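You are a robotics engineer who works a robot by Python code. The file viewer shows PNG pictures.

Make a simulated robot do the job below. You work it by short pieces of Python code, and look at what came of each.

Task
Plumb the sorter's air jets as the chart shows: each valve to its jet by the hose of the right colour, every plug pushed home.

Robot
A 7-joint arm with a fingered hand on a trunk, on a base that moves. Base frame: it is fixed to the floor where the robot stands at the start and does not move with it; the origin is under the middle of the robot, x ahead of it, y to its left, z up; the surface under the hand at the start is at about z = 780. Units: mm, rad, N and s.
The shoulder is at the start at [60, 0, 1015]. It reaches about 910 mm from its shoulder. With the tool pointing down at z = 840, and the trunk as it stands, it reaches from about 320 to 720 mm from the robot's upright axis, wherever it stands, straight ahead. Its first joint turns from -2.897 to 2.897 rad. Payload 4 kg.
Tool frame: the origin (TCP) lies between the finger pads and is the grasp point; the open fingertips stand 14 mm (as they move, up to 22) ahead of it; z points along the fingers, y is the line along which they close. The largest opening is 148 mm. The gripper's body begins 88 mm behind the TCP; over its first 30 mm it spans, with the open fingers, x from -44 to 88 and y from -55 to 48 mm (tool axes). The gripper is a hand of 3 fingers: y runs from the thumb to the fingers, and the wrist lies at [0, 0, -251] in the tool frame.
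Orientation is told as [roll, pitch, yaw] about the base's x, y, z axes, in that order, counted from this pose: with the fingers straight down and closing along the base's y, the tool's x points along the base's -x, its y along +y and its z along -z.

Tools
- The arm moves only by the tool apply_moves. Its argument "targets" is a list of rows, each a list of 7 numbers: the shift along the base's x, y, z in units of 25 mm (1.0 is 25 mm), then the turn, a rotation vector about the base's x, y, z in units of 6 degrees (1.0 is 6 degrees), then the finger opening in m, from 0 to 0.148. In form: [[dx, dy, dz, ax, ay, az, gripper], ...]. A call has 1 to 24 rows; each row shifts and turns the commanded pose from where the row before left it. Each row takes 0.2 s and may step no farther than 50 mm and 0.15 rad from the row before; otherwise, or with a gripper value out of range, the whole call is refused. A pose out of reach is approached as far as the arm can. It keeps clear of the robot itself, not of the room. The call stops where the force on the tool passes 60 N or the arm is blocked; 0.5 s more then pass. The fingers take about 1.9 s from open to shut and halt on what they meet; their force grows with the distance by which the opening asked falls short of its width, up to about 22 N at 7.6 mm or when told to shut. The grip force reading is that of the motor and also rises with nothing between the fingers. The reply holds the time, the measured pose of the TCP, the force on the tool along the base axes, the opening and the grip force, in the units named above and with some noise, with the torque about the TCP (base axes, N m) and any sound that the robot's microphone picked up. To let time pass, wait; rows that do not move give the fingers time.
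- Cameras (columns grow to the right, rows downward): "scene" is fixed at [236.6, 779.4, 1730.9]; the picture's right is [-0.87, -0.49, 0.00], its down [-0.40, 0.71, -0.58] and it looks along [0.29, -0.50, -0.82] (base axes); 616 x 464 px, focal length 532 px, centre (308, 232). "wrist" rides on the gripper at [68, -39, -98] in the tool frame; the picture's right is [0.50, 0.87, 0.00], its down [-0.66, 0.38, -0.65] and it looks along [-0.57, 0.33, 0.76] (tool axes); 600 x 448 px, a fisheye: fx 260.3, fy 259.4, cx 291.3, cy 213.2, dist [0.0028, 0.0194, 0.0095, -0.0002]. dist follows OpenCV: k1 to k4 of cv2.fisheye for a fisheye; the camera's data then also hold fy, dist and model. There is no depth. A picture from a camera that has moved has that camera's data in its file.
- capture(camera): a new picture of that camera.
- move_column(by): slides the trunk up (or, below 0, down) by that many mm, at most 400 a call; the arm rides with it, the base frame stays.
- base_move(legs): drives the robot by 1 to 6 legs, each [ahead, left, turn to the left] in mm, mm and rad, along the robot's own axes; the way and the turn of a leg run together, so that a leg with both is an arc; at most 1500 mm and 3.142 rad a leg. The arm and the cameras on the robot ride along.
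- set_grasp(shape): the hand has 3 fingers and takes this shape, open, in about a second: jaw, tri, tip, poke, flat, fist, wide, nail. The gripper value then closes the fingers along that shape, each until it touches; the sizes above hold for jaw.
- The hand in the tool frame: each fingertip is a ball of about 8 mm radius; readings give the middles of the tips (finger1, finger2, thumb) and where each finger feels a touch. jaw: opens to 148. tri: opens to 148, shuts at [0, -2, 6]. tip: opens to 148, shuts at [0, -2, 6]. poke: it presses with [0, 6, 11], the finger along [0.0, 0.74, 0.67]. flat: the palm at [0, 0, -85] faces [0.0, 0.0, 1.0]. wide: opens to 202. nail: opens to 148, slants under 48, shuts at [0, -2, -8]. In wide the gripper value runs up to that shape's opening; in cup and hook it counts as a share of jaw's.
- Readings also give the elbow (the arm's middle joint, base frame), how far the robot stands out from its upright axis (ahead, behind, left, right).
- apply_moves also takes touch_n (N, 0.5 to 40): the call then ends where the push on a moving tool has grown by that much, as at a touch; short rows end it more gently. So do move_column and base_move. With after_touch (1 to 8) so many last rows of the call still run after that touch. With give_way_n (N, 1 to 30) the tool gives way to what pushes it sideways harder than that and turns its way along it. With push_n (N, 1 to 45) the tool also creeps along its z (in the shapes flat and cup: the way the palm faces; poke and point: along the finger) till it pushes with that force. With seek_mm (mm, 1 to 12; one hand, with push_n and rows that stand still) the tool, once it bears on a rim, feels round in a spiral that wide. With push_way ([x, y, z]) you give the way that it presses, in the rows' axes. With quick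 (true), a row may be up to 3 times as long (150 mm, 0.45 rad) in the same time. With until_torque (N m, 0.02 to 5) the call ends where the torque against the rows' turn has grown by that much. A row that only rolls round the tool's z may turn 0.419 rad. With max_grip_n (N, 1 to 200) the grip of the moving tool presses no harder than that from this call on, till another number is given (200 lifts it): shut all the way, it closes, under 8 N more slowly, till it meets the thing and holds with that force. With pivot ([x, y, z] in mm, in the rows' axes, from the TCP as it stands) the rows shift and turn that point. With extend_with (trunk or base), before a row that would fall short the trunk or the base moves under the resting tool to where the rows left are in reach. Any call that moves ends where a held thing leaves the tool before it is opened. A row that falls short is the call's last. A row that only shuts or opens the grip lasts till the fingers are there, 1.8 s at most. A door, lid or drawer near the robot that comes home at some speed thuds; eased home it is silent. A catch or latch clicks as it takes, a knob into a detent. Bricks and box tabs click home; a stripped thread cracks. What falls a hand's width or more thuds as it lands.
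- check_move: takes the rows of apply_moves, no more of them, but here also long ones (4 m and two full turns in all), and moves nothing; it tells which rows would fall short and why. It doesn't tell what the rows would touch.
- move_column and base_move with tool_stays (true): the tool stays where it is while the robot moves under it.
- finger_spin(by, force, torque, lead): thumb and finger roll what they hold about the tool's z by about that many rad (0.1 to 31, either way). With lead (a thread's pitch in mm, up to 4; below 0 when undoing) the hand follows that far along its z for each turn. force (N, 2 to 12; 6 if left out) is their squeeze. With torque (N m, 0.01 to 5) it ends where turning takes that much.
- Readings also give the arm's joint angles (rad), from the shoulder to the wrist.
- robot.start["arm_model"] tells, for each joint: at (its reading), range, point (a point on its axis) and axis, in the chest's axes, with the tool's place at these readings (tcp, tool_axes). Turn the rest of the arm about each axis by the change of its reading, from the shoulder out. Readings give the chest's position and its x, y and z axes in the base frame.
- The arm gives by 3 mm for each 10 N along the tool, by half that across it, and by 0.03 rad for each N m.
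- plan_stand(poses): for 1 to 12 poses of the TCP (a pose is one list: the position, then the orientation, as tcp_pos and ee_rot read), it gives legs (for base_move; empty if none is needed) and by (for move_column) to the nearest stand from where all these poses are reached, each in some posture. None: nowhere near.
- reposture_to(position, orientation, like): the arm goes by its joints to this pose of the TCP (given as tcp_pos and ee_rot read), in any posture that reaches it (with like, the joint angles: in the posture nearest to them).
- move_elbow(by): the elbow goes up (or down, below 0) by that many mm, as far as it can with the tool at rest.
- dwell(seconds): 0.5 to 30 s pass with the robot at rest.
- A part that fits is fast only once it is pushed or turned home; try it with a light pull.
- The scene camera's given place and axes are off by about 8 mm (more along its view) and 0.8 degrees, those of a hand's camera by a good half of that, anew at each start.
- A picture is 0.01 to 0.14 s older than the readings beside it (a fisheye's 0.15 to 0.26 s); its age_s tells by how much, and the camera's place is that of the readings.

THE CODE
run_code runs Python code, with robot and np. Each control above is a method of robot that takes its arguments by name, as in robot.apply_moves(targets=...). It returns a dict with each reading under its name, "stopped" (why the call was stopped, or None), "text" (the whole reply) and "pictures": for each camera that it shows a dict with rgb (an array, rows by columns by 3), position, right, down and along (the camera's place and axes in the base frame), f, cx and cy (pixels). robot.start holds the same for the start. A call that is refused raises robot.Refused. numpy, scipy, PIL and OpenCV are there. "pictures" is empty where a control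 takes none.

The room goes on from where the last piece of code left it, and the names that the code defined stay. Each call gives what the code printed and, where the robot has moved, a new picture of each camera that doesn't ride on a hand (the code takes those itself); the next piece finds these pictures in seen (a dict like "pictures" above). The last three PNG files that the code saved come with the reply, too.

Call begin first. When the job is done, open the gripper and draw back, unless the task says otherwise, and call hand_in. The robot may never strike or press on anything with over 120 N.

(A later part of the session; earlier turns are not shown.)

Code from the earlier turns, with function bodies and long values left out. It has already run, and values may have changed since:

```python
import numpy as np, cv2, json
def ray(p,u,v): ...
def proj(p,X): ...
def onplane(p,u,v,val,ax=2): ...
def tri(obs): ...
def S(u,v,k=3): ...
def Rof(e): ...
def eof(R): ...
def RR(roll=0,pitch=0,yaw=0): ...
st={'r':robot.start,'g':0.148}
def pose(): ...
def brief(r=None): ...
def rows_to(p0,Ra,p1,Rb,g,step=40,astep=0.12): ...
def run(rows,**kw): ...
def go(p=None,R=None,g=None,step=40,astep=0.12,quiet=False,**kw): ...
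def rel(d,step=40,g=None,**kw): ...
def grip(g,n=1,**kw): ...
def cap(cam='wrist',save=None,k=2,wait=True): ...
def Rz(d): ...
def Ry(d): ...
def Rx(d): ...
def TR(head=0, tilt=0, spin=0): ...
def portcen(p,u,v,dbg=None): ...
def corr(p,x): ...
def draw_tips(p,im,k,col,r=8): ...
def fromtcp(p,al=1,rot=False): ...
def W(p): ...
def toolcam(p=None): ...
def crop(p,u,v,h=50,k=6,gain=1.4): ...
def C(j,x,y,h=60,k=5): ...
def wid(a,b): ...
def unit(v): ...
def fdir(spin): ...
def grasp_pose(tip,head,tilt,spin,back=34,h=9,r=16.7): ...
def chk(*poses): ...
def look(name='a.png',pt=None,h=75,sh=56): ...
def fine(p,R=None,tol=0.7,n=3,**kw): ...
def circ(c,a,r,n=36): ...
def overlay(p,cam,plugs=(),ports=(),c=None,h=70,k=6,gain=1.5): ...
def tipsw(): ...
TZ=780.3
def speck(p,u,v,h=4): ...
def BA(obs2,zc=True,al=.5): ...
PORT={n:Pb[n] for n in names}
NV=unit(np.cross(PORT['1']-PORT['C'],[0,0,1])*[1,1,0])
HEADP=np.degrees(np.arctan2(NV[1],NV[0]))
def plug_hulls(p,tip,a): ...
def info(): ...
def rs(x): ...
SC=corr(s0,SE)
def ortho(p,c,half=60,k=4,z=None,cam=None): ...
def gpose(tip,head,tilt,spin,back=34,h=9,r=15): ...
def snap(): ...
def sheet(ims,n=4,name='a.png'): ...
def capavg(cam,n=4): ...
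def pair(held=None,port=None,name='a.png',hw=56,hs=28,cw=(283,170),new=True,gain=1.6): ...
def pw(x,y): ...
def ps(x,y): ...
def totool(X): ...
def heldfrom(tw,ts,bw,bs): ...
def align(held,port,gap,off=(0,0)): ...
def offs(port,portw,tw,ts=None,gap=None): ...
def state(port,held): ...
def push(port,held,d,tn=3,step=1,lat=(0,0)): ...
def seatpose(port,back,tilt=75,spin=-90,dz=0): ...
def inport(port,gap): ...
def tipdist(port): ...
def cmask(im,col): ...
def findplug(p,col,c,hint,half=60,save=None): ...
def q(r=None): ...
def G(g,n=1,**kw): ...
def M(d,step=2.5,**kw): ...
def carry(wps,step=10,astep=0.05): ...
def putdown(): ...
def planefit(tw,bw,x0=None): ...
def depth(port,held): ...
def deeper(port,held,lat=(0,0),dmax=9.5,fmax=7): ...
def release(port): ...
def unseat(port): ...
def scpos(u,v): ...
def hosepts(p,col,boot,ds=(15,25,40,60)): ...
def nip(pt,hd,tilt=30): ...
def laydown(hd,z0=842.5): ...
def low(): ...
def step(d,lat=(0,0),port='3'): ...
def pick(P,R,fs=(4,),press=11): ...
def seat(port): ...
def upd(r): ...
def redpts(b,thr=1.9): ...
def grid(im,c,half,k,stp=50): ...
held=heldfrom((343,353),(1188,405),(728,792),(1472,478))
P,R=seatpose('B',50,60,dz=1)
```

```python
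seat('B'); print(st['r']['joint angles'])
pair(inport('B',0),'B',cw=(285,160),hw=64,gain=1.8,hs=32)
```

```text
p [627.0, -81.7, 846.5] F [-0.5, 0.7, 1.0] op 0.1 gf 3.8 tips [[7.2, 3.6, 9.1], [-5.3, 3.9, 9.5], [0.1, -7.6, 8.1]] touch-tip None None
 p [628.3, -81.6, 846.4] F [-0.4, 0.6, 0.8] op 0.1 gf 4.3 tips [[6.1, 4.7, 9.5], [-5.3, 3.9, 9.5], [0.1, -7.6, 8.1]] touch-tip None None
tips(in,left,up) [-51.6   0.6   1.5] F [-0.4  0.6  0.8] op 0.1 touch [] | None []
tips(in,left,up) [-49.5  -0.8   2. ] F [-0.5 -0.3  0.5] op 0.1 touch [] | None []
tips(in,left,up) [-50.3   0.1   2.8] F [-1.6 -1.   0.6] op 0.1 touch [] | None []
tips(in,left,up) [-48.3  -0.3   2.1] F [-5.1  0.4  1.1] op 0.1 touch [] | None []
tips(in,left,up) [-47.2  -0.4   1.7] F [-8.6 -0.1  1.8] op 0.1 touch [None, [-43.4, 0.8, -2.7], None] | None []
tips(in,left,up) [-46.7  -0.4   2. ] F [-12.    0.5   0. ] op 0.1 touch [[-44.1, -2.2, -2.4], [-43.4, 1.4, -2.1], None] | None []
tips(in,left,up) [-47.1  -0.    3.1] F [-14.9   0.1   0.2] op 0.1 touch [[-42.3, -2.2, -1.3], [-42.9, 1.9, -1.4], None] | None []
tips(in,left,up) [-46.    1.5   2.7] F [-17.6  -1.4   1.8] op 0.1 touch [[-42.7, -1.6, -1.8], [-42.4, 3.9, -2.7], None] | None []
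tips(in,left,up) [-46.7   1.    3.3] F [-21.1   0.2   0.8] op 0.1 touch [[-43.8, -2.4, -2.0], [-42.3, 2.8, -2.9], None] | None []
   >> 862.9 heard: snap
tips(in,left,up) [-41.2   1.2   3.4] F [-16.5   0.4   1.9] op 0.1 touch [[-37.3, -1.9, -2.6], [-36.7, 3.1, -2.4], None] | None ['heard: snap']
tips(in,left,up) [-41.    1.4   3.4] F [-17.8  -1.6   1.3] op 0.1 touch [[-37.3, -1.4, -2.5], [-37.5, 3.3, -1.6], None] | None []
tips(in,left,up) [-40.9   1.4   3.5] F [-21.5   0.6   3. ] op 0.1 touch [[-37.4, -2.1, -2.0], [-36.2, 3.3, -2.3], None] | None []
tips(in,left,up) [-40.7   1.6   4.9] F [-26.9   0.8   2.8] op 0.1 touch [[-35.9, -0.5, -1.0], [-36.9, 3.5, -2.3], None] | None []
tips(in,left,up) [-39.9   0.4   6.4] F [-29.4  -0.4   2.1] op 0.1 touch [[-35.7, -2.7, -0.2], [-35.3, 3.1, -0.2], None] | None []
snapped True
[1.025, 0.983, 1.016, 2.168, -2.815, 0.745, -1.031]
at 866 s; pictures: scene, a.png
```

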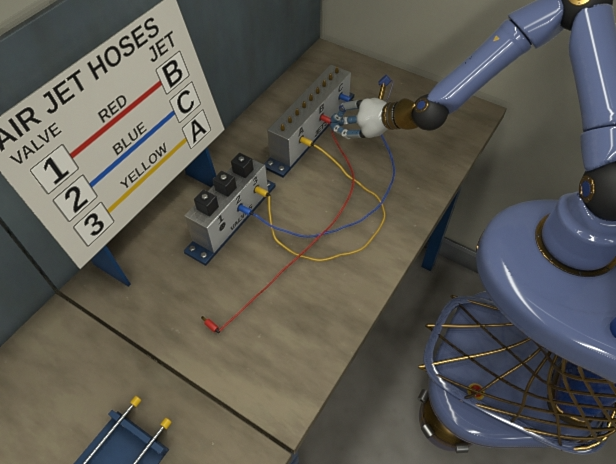

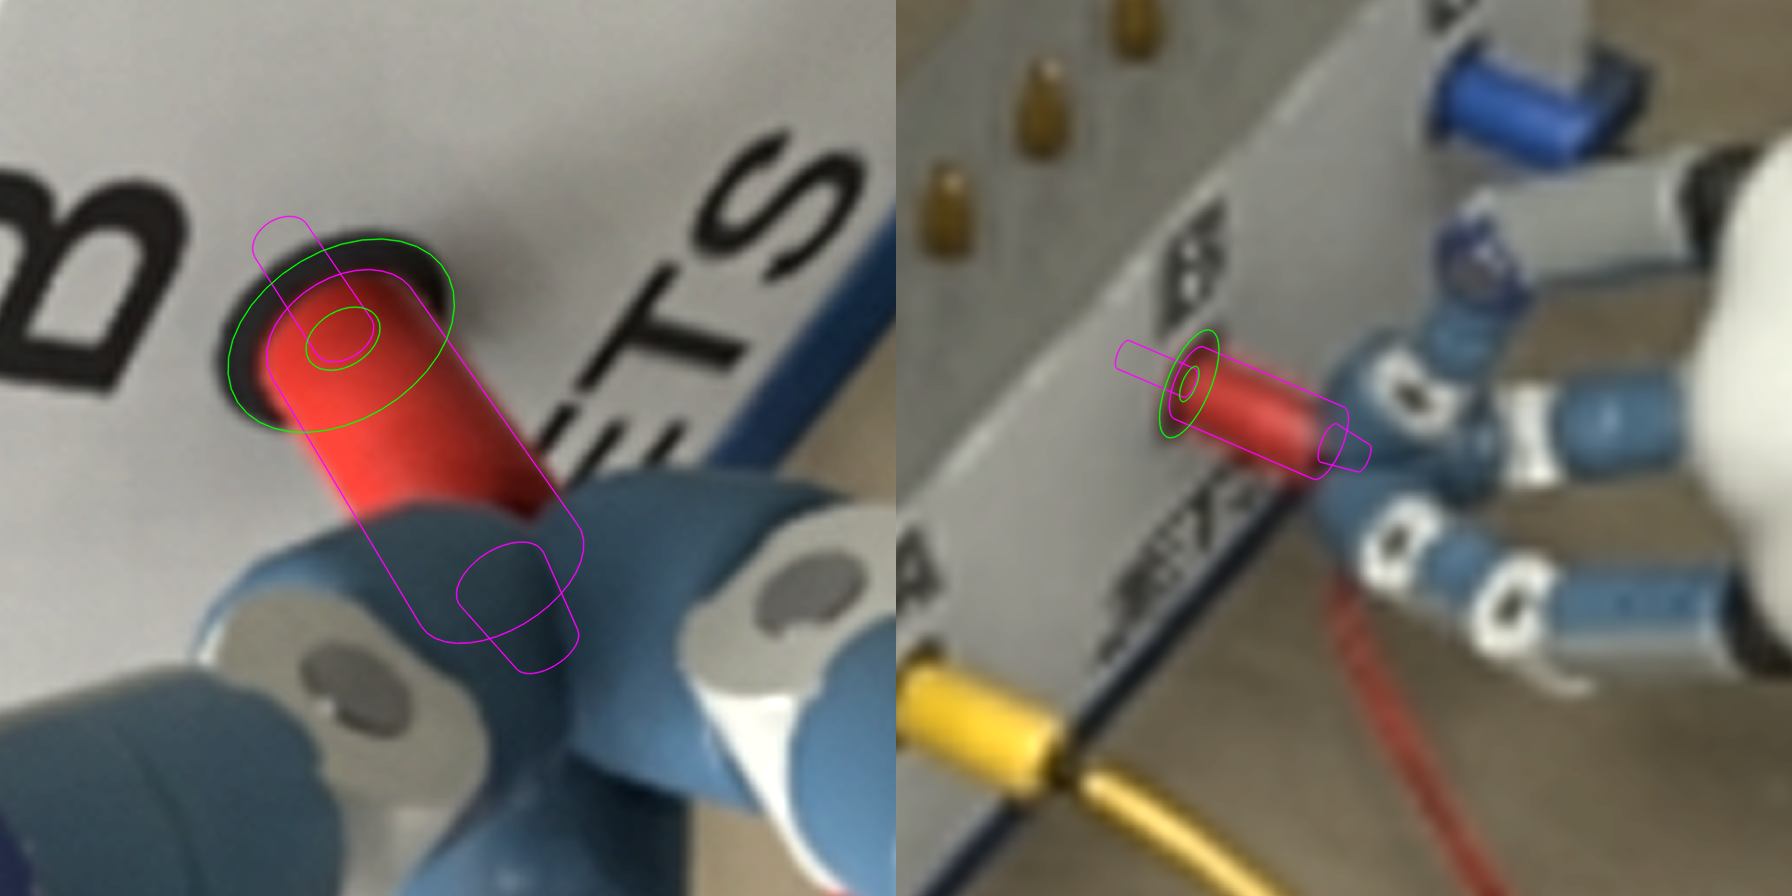

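```python
unseat('B'); print(st['r']['joint angles'])
```

```text
tips(in,left,up) [-42.6   0.3   5. ] F [-1.8  0.7 -0.5] op 0.1 touch [] | None []
 p [637.7, -82.7, 850.2] F [0.1, -0.3, -0.5] op 32.3 gf 0.1 tips [[20.6, 12.3, 6.0], [-19.9, 13.1, 6.6], [-0.4, -24.8, 6.0]] touch-tip None None
t 870.2 p [631.7, -82.4, 874.4] e [-42.3   0.1  86.7] F [-0.3, -0.2, 0.8] T [0.01, 0.0, 0.02] op 32.4 gf 0.0 stop None
[0.761, 0.597, 0.719, 2.032, -2.056, 0.262, -1.386]
at 871 s; pictures: scene, a.png
```

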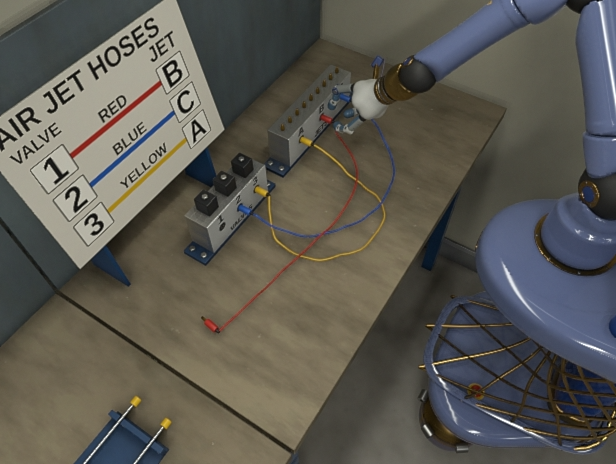

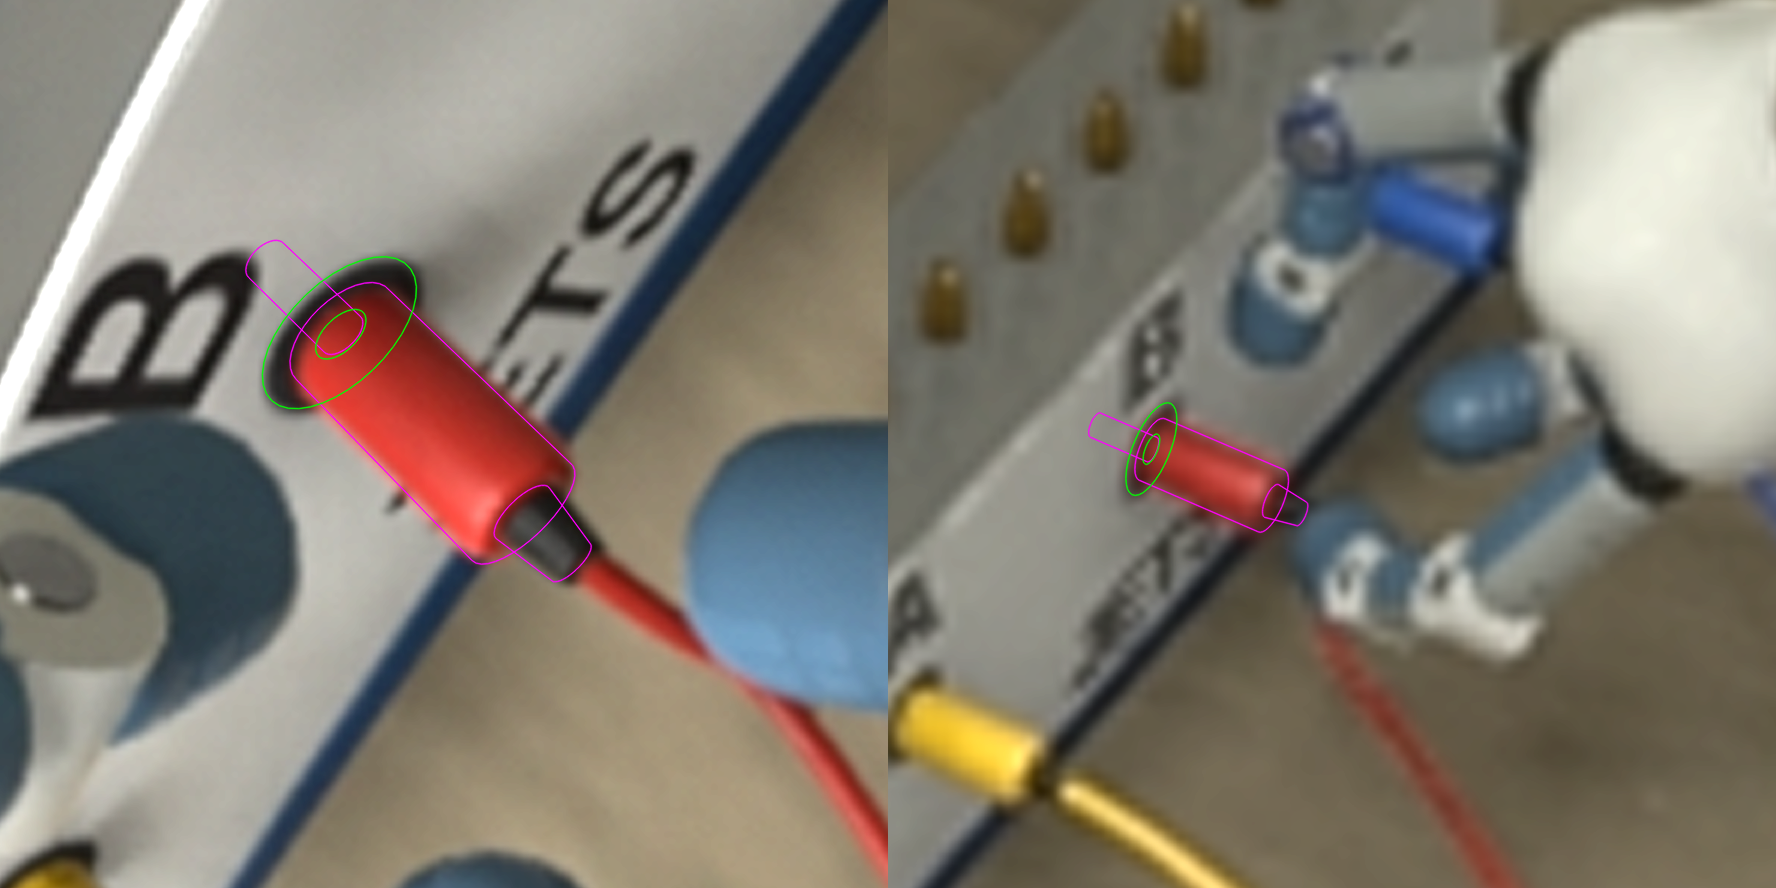

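```python
go([580,-80,930],TR(HEADP,36,-90),step=14,astep=0.07); G(0.06)
r=upd(robot.base_move(legs=[[16,380,0]])); brief(r); print(r['robot x, y, heading'])
b=cap('scene'); c=onplane(SC,210,324,TZ+6.5) if True else None; print(c)
```

```text
t 872.3 p [581.5, -79.2, 932.2] e [-35.8  -0.2  86.5] F [0.9, -0.6, 0.7] T [0.01, 0.0, -0.02] op 32.4 gf 0.1 stop None
 p [581.5, -79.2, 932.0] F [-0.3, 0.0, 0.3] op 58.5 gf 0.1 tips [[31.9, 19.4, 5.8], [-32.1, 19.5, 6.1], [0.2, -38.0, 5.2]] touch-tip None None
t 875.9 p [595.9, 302.5, 931.0] e [-35.7  -0.3  86.7] F [0.0, -0.4, -0.2] T [0.01, 0.02, 0.0] op 58.9 gf 0.1 stop None
[13.7, 378.5, 0.006]
[622.2 479.8 786.8]
at 876 s; pictures: scene
```

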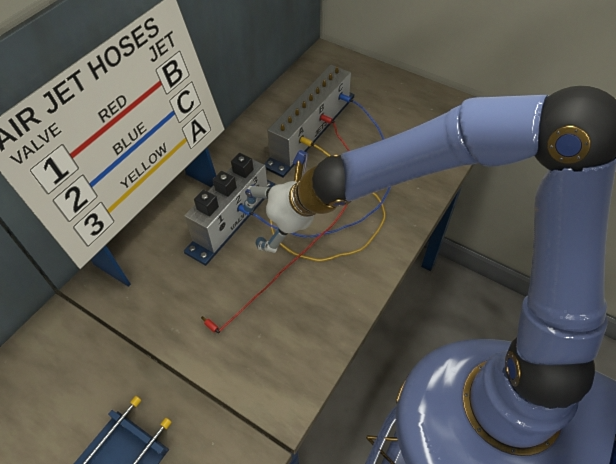

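```python
go([610,480,880],TR(0,33,-90),step=20,astep=0.08); go([612,482,843],TR(0,33,-90),step=10)
print(st['r']['joint angles'],st['r']['elbow'])
a=cap(save='b.png'); tip,ax,head=findplug(a,'r',[622,480],5,save='a.png'); print(tip,head)
```

```text
t 878.8 p [610.4, 478.6, 880.4] e [-32.9   0.2  90.1] F [-0.5, -0.4, 0.1] T [0.0, -0.04, 0.01] op 58.9 gf 0.1 stop None
t 880.0 p [610.6, 484.6, 843.9] e [-33.1   0.2  90.1] F [-0.1, 0.4, 1.1] T [0.02, 0.0, -0.01] op 58.9 gf 0.1 stop None
[0.236, 0.583, 0.602, 2.019, -1.538, 0.426, -1.545] [287.7, 353.5, 1282.1]
plug tip [589.9 488.3 786.9] head 168.8 edge off 0.61
flipped [645.  477.4 786.9] -11.214001081914033
[645.  477.4 786.9] -11.214001081914033
at 880 s; pictures: scene, b.png, a.png
```

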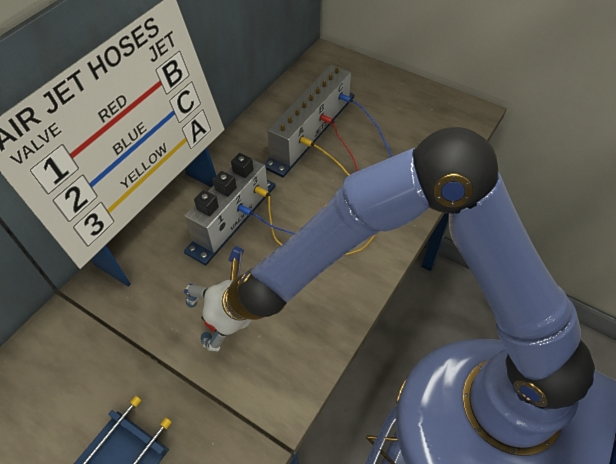

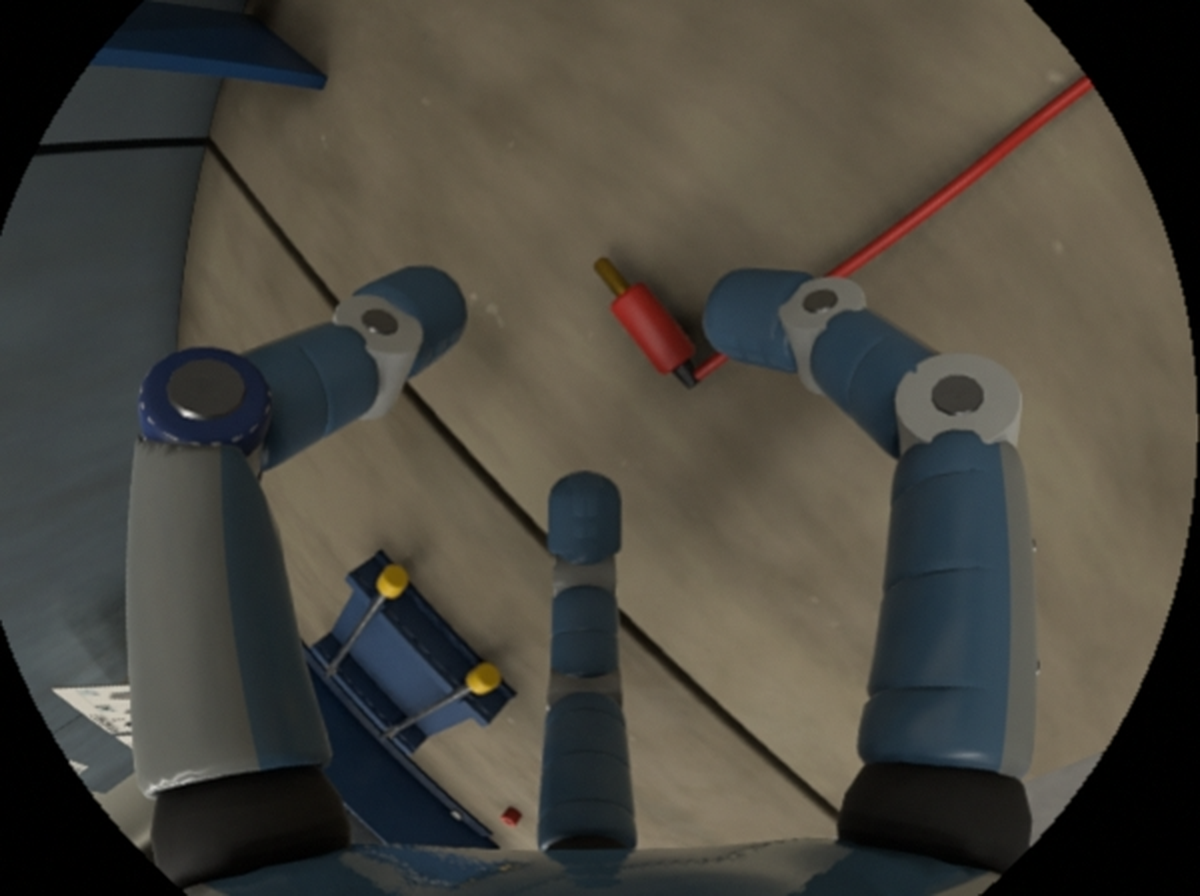

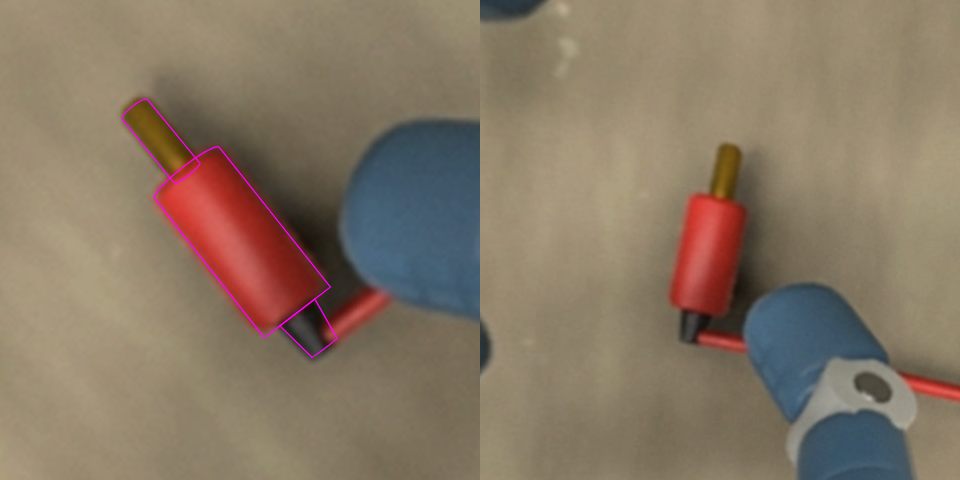

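```python
P,R=gpose(tip,head,50,-90,back=34); chk((P+[0,0,22],R),(P,R),(PORT['1']-NV*54+[0,0,9],TR(HEADP,50,-90)))
G(0.034); go(P+[0,0,24],R,step=10,astep=0.08); print(st['r']['joint angles'])
pick(P,R); low()
```

```text
4 rows: every row is in reach
fingertips at the last pose, as now bent (base frame): [[643.0, 274.0, 832.0], [647.0, 340.0, 833.0], [681.0, 305.0, 876.0]]
 p [610.5, 484.6, 843.5] F [-1.0, 0.4, -0.1] op 34.4 gf 0.1 tips [[21.0, 11.8, 4.4], [-21.3, 12.2, 4.4], [-0.1, -23.6, 4.5]] touch-tip None None
t 883.2 p [611.6, 484.9, 822.0] e [-50.   -0.4  79. ] F [-0.9, 0.2, 0.3] T [0.03, -0.02, 0.06] op 34.7 gf 0.1 stop None
[0.143, 0.723, 0.614, 2.155, -2.215, 0.862, -0.686]
 p [611.7, 484.8, 821.9] F [-0.4, 0.1, 0.3] op 25.1 gf 0.0 tips [[17.2, 10.0, 6.3], [-18.0, 9.4, 5.9], [-0.5, -20.6, 6.3]] touch-tip None None
STOPPED stopped in row 6: the force on the tool changed by as much as was asked; the commanded pose now lies on the row's line, as far along as the tool got
 p [611.2, 481.0, 800.9] F [0.4, 0.9, 2.1] op 25.8 gf 0.0 tips [[17.4, 9.9, 6.2], [-18.0, 9.4, 5.9], [-0.5, -20.6, 6.3]] touch-tip [None, [-3.4, 7.1, 5.1], None] stopped in row 6: the force on the tool chang
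 p [611.2, 481.0, 800.6] F [0.3, 0.0, 0.3] op 19.6 gf 0.0 tips [[15.1, 8.4, 6.2], [-15.6, 9.3, 6.3], [-0.2, -17.7, 6.6]] touch-tip None None
 p [611.0, 483.4, 798.7] F [-2.7, 0.5, 11.1] op 19.8 gf 0.0 tips [[15.5, 6.3, 4.4], [-15.1, 6.8, 4.4], [-0.2, -17.7, 6.6]] touch-tip [[3.0, 8.1, 4.9], [-2.7, 7.3, 6.7], None] None
 p [610.8, 482.9, 795.2] F [-1.9, 0.5, 6.3] op 7.2 gf 3.0 tips [[13.1, 3.9, 6.1], [-14.3, 3.6, 6.2], [0.2, -10.6, 6.0]] touch-tip [[-5.0, -0.5, 1.7], [3.8, 3.7, 1.5], [-0.1, 5.6, 3.4]] None
 p [610.7, 483.0, 795.1] F [-1.4, -0.1, 5.9] op 6.8 gf 3.4 tips [[13.1, 3.9, 6.1], [-14.3, 3.6, 6.2], [0.2, -10.6, 6.0]] touch-tip [[-5.3, 0.4, 2.1], [4.5, 3.5, 0.2], [0.0, 5.6, 4.2]] None
 p [610.6, 482.9, 798.8] F [-0.1, -0.3, -0.9] op 6.3 gf 2.8 tips [[12.6, 5.3, 7.7], [-13.0, 5.4, 6.5], [0.1, -8.0, 4.8]] touch-tip [[-4.9, -1.0, 0.1], [6.1, 2.7, 0.2], [1.0, 5.6, 3.3]] None
 p [609.9, 482.8, 813.9] F [0.2, 0.0, 0.1] op 6.3 gf 3.1 tips [[12.6, 5.3, 7.7], [-13.0, 5.4, 6.5], [0.1, -8.0, 4.8]] touch-tip [[-5.8, -0.7, 0.2], [5.7, 3.1, 0.7], [0.8, 5.6, 3.4]] None
 p [610.0, 482.8, 813.7] F [-0.2, -0.9, 0.6] op 6.3 gf 2.6 tips [[12.6, 5.3, 7.7], [-13.0, 5.4, 6.5], [0.1, -8.0, 4.8]] touch-tip [[-5.1, -0.1, -0.3], [6.2, 2.1, 1.3], [0.3, 6.4, 4.5]] None
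  contact below tip centres [-0.3  2.2] thumb 4
at 900 s; pictures: scene, a.png
```

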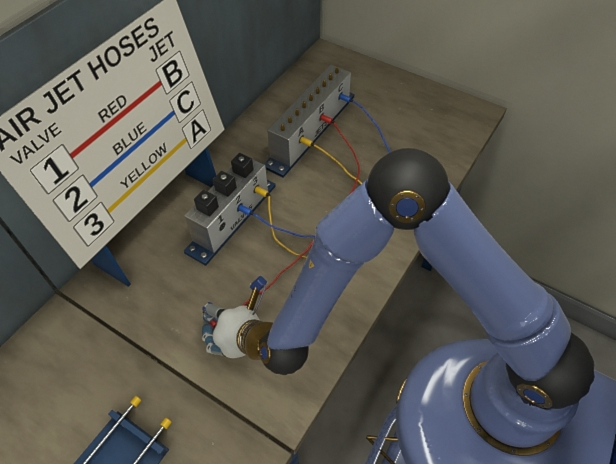

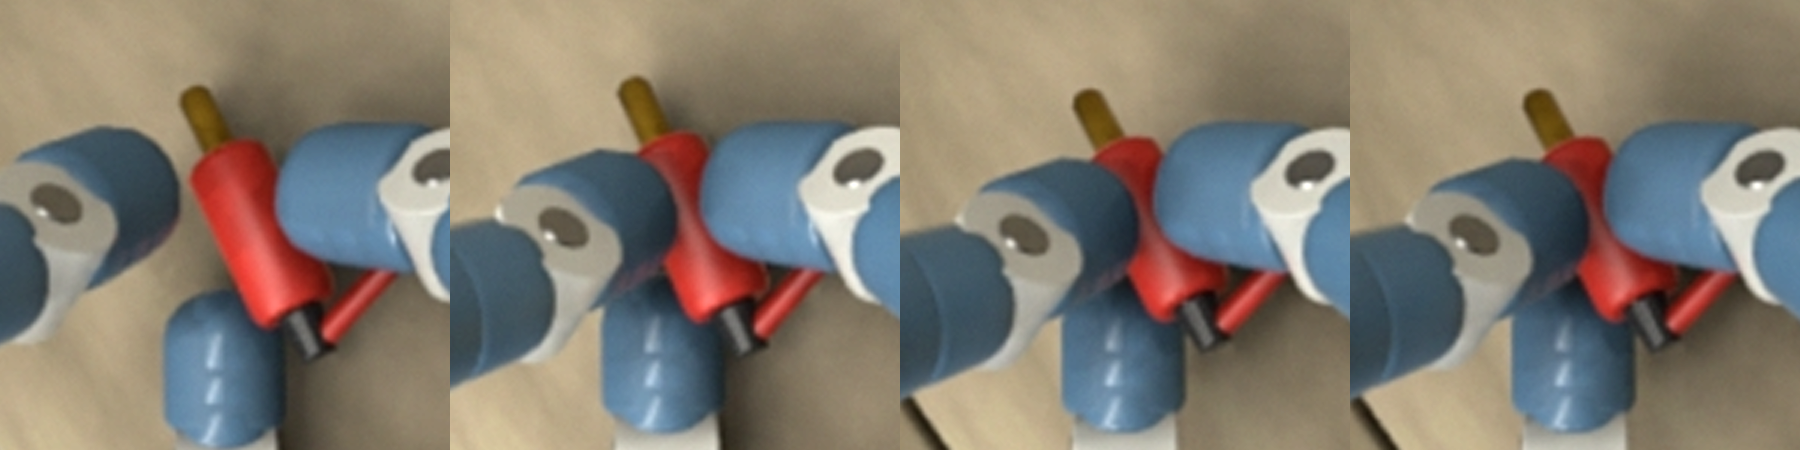

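```python
chk(([545,420,822],TR(-5,50,-90)),([560,315,832],TR(0,50,-90)),(PORT['1']-NV*58+[0,4,9],TR(5,50,-90)),(PORT['1']-NV*30+[0,6,9],TR(10,55,-90)))
ok=carry([([545,420,822],TR(-5,50,-90)),([560,315,832],TR(0,50,-90)),(PORT['1']-NV*58+[0,4,9],TR(3,50,-90))],step=14,astep=0.07)
print(ok,st['r']['joint angles'],st['r']['elbow'])
pair(None,'1',cw=(285,170),hw=64)
```

```text
4 rows: every row is in reach
fingertips at the last pose, as now bent (base frame): [[683.0, 299.0, 843.0], [678.0, 324.0, 842.0], [687.0, 312.0, 855.0]]
 p [546.4, 418.6, 823.0] F [1.1, -0.4, -0.5] op 6.3 gf 2.8 tips [[12.6, 5.3, 7.7], [-13.0, 5.4, 6.5], [0.1, -8.0, 4.8]] touch-tip [[-5.1, 0.4, 0.4], [5.8, 1.4, 0.4], [0.7, 5.8, 4.3]] None
 p [560.4, 316.1, 831.0] F [0.0, -0.4, 0.3] op 6.3 gf 3.2 tips [[13.3, 5.6, 6.1], [-13.2, 6.2, 6.4], [0.1, -8.0, 4.8]] touch-tip [[-6.6, -0.6, 2.3], [6.7, 0.5, 0.2], [1.3, 5.6, 4.8]] None
 p [649.5, 311.1, 849.0] F [-0.3, 0.6, 0.7] op 6.3 gf 3.0 tips [[12.5, 4.3, 5.7], [-13.2, 6.2, 6.4], [0.1, -8.0, 4.8]] touch-tip [[-5.5, 0.4, 2.1], [6.3, 0.9, 0.3], [1.0, 6.3, 4.1]] None
True [0.965, 0.82, 0.932, 2.112, -2.627, 0.447, -1.117] [251.7, 181.1, 1231.4]
at 906 s; pictures: scene, a.png
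```

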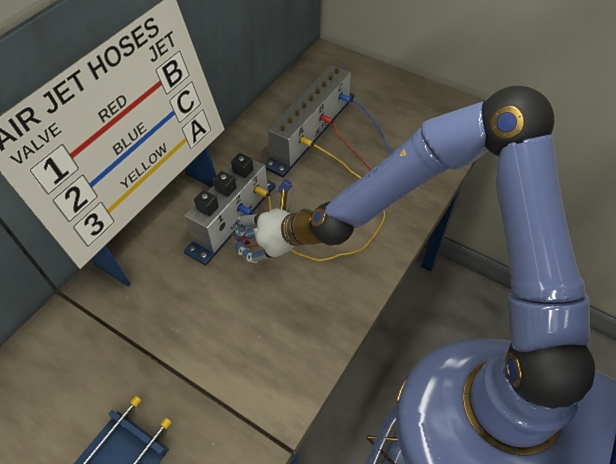

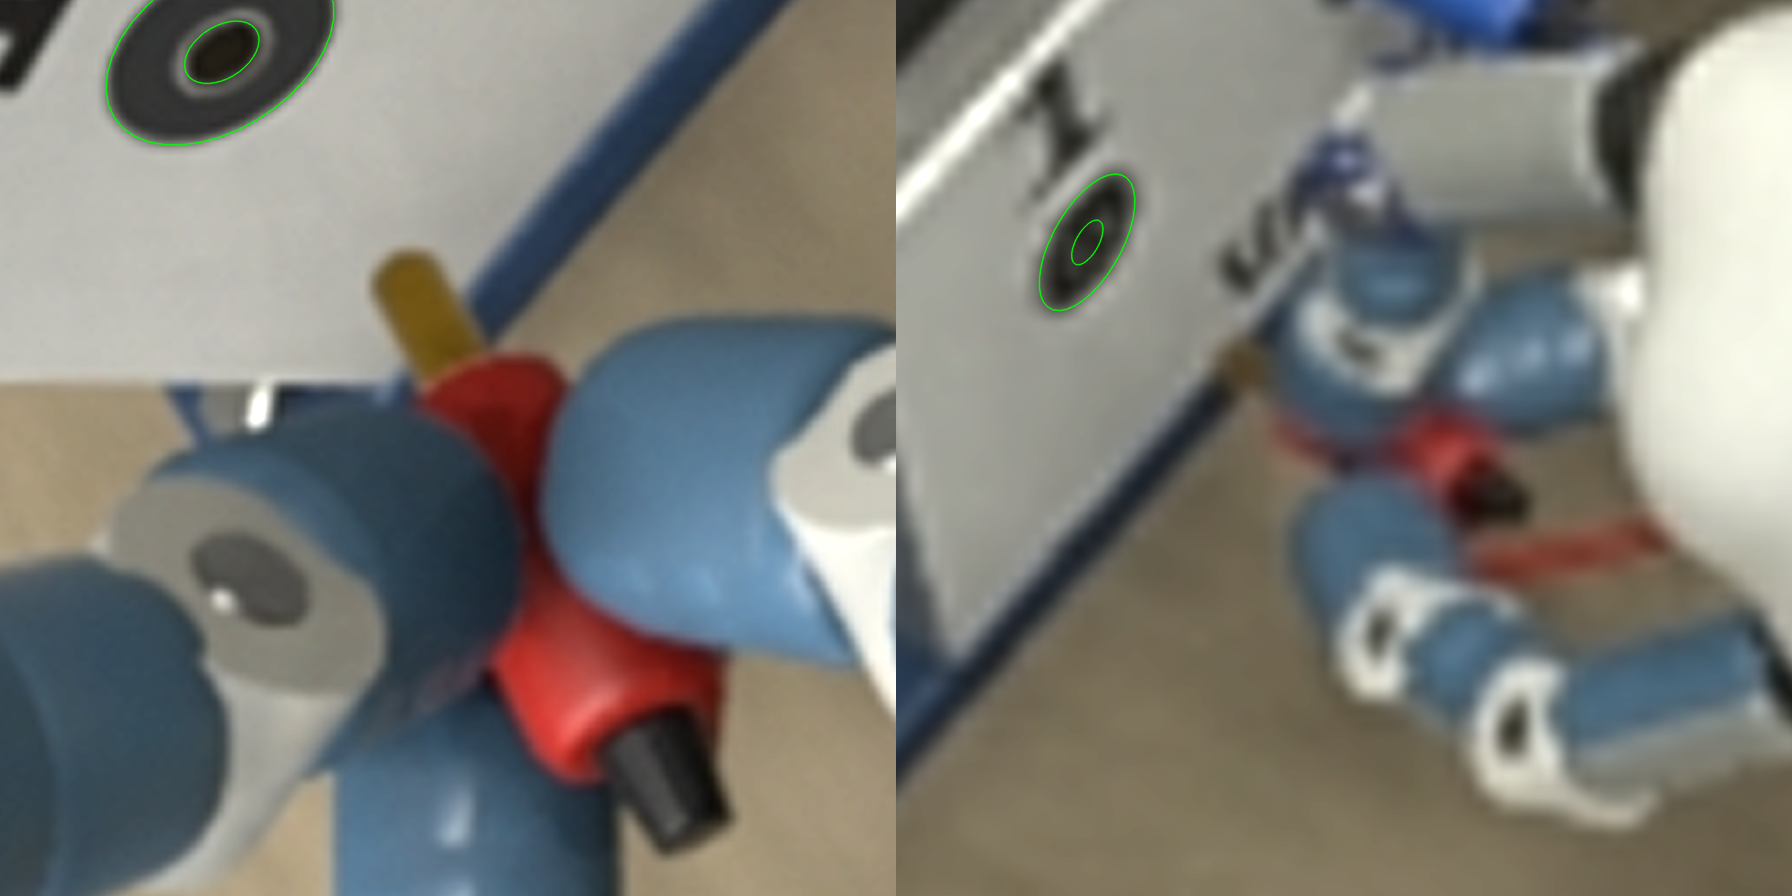

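```python
held=heldfrom((404,274),(1226,358),(693,824),(1508,503))
pair(held,'1',cw=(285,170),hw=64,new=False)
P,R=align(held,'1',14); print(P,np.degrees(eof(R)), 'tool z',R[:,2]); chk((P,R),align(held,'1',-9))
```

```text
tip [683.6 306.9 836.1] [array([0.1, 0.1]), array([-0. , -0.1])] boot [636.5 311.1 841.5] [array([-0.6, -0.5]), array([0.1, 0. ])] len 47.60171468734797
tool tip [  6.1 -12.   34.2] boot [-0.7 14.  -5.1] axis [0.143, -0.547, 0.825] head -5.2 elev -6.4
[656.9 307.7 851.3] [-56.4   0.8  94.9] tool z [ 0.8  0.1 -0.6]
2 rows: every row is in reach
fingertips at the last pose, as now bent (base frame): [[683.0, 293.0, 847.0], [679.0, 319.0, 845.0], [687.0, 306.0, 857.0]]
at 906 s; pictures: scene, a.png
```

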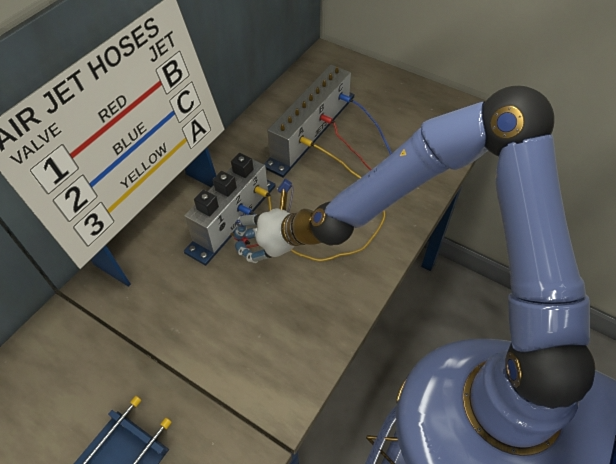

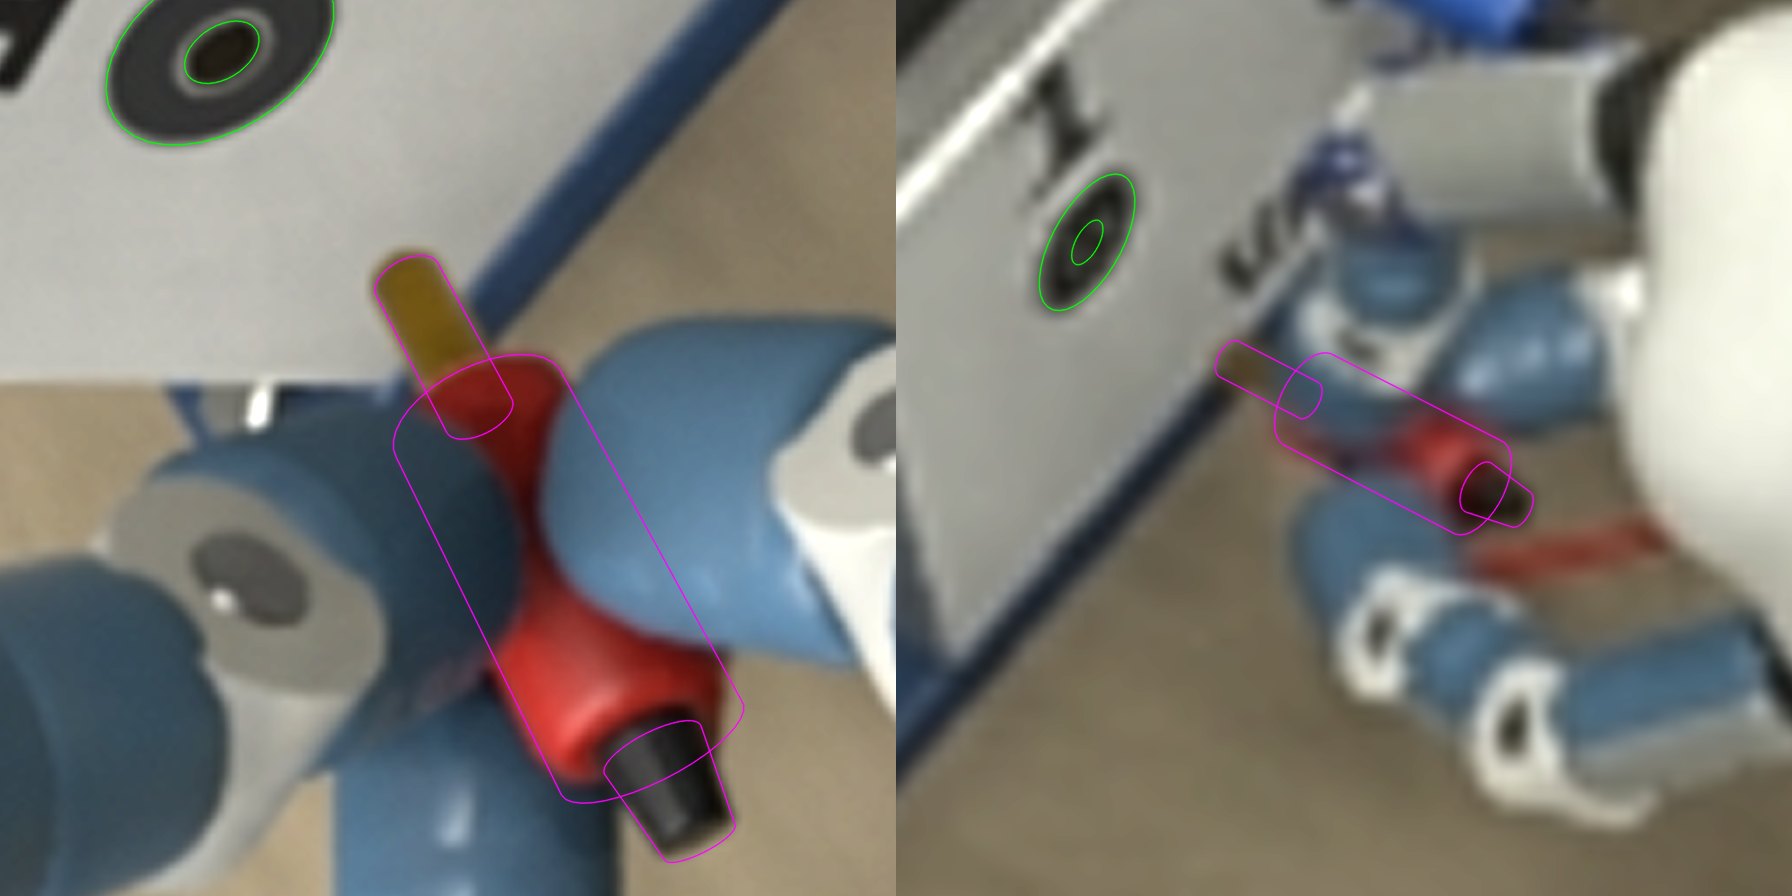

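```python
go(P,R,step=5,astep=0.04,quiet=True); q()
P,R=align(held,'1',6.5); go(P,R,step=2.5,astep=0.04,quiet=True,touch_n=2.5); q(); print(st['r']['joint angles'])
pair(held,'1',cw=(280,150),hw=56)
```

```text
p [656.0, 306.2, 853.6] F [-0.9, 0.5, -0.1] op 6.3 gf 3.0 tips [[12.5, 4.3, 5.7], [-13.2, 6.2, 6.4], [0.1, -8.0, 4.8]] touch-tip [[-5.8, 1.5, 2.5], [6.6, 0.2, -0.2], [0.5, 6.9, 4.1]] None
 p [664.4, 307.9, 850.0] F [0.9, 0.0, 0.0] op 6.3 gf 2.7 tips [[12.5, 4.3, 5.7], [-13.2, 6.2, 6.4], [0.1, -8.0, 4.8]] touch-tip [[-5.8, 0.0, 2.3], [6.4, 1.1, -0.4], [0.9, 7.1, 4.2]] None
[1.086, 1.038, 1.086, 2.105, -2.73, 0.585, -1.274]
at 909 s; pictures: scene, a.png
```

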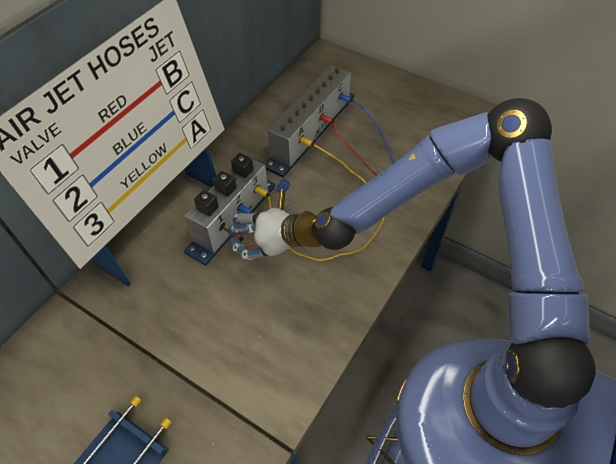

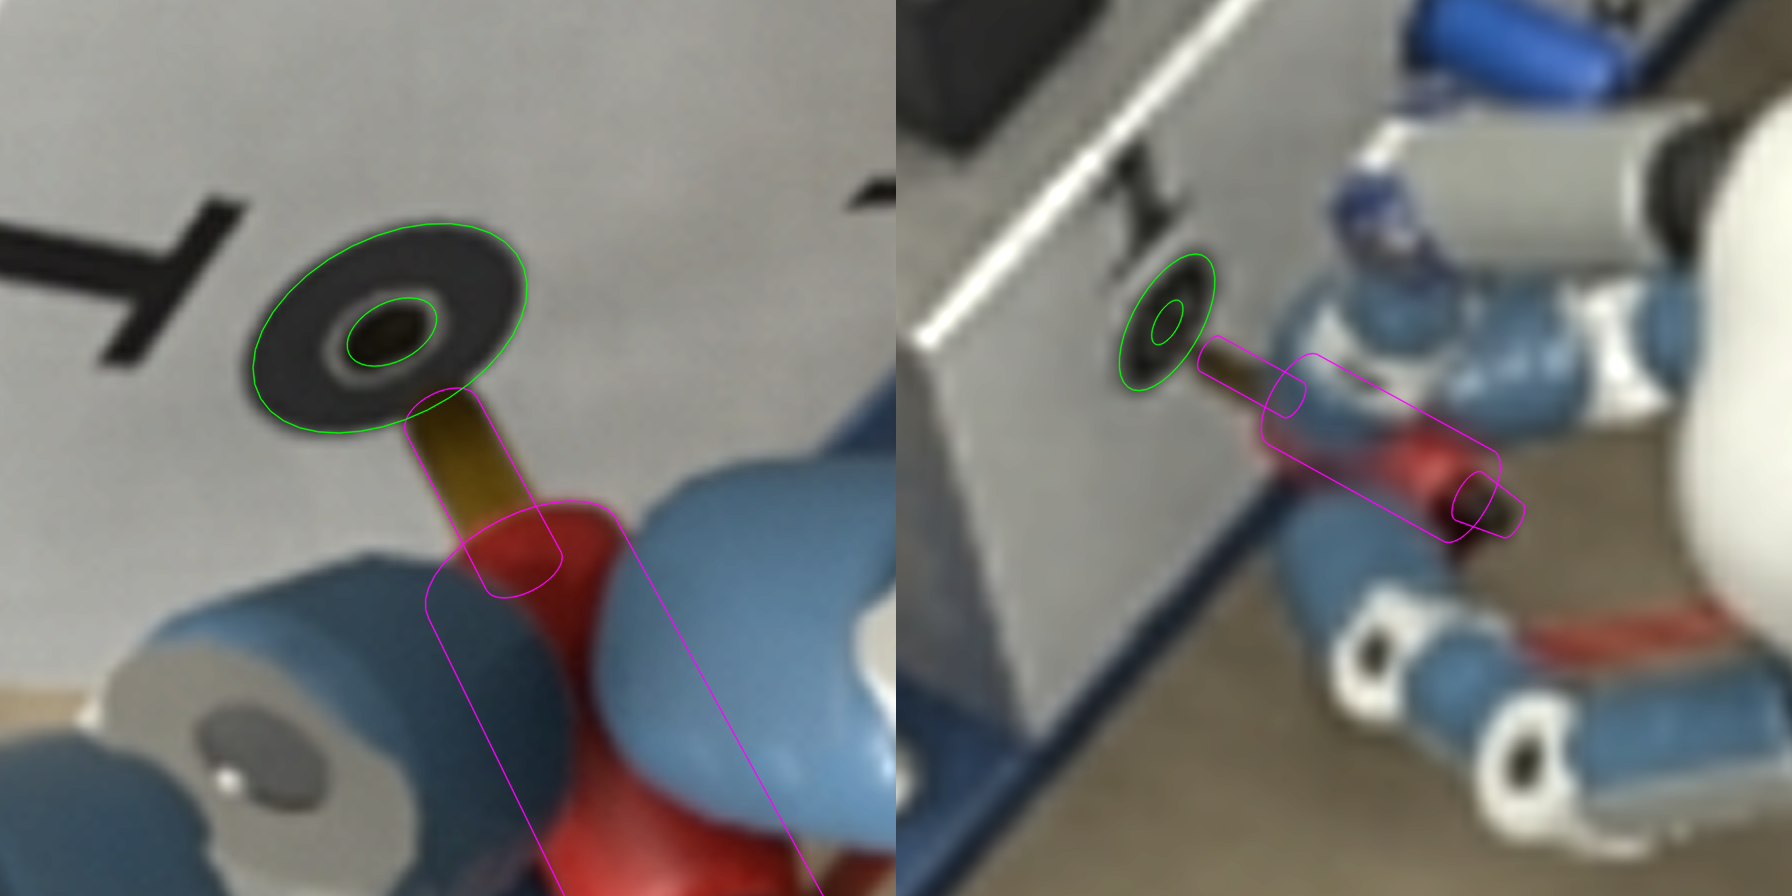

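```python
o=offs('1',(386,336),(441,414),(1209,356))
push('1',held,-o[0]-3,tn=2.5,step=1.5,lat=(-o[1],-o[2]))
pair(held,'1',cw=(280,150),hw=56)
```

```text
res [array([0.1, 0.1]), array([-0. , -0.1])]
cam shift [ 0.  -0.4 -0.2] tip rel port (in,left,up) [-6.76, 0.37, -1.83]
tip(in,left,up) [-3.4 -0.2  0.8] F [ 0.3  0.1 -0.8] op 6.3 touch [[7.6, 5.3, 8.2], [-7.3, 7.2, 6.5], [0.3, -0.4, 8.9]] | None []
at 910 s; pictures: scene, a.png
```

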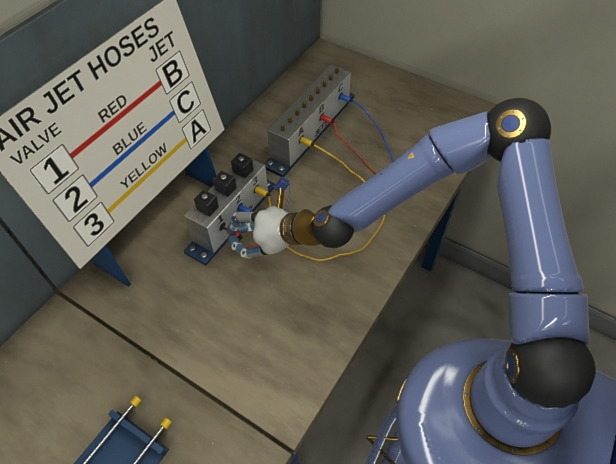

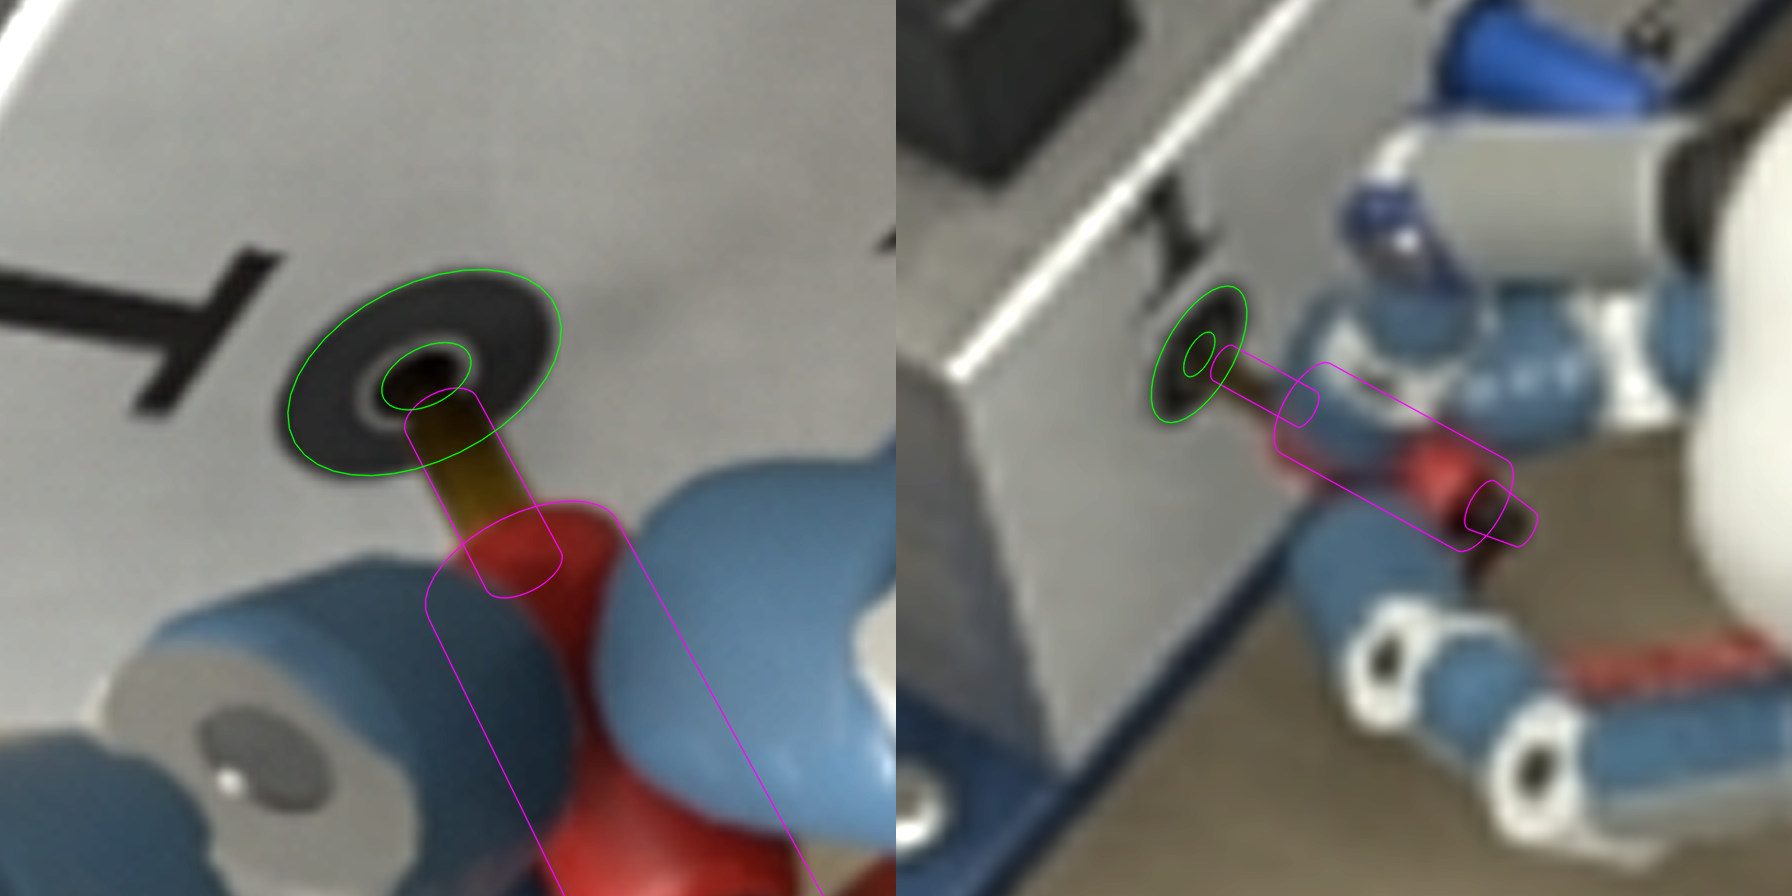

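```python
push('1',held,7.5,tn=2.5,lat=(0,-0.5))
pair(held,'1',cw=(280,150),hw=56,gain=2.0)
```

```text
STOPPED stopped in row 5: the force on the tool changed by as much as was asked; the commanded pose now lies on the row's line, as far along as the tool got
tip(in,left,up) [-1.   0.3  0.6] F [-0.6  1.3  0.9] op 7.5 touch [[6.7, 5.6, 7.5], [-7.3, 6.6, 6.1], [0.6, -1.9, 8.5]] | stopped in row 5: the force on the tool changed by as much as was asked; the commanded pose now lies on the row's line, as far along as the tool got []
at 912 s; pictures: scene, a.png
```

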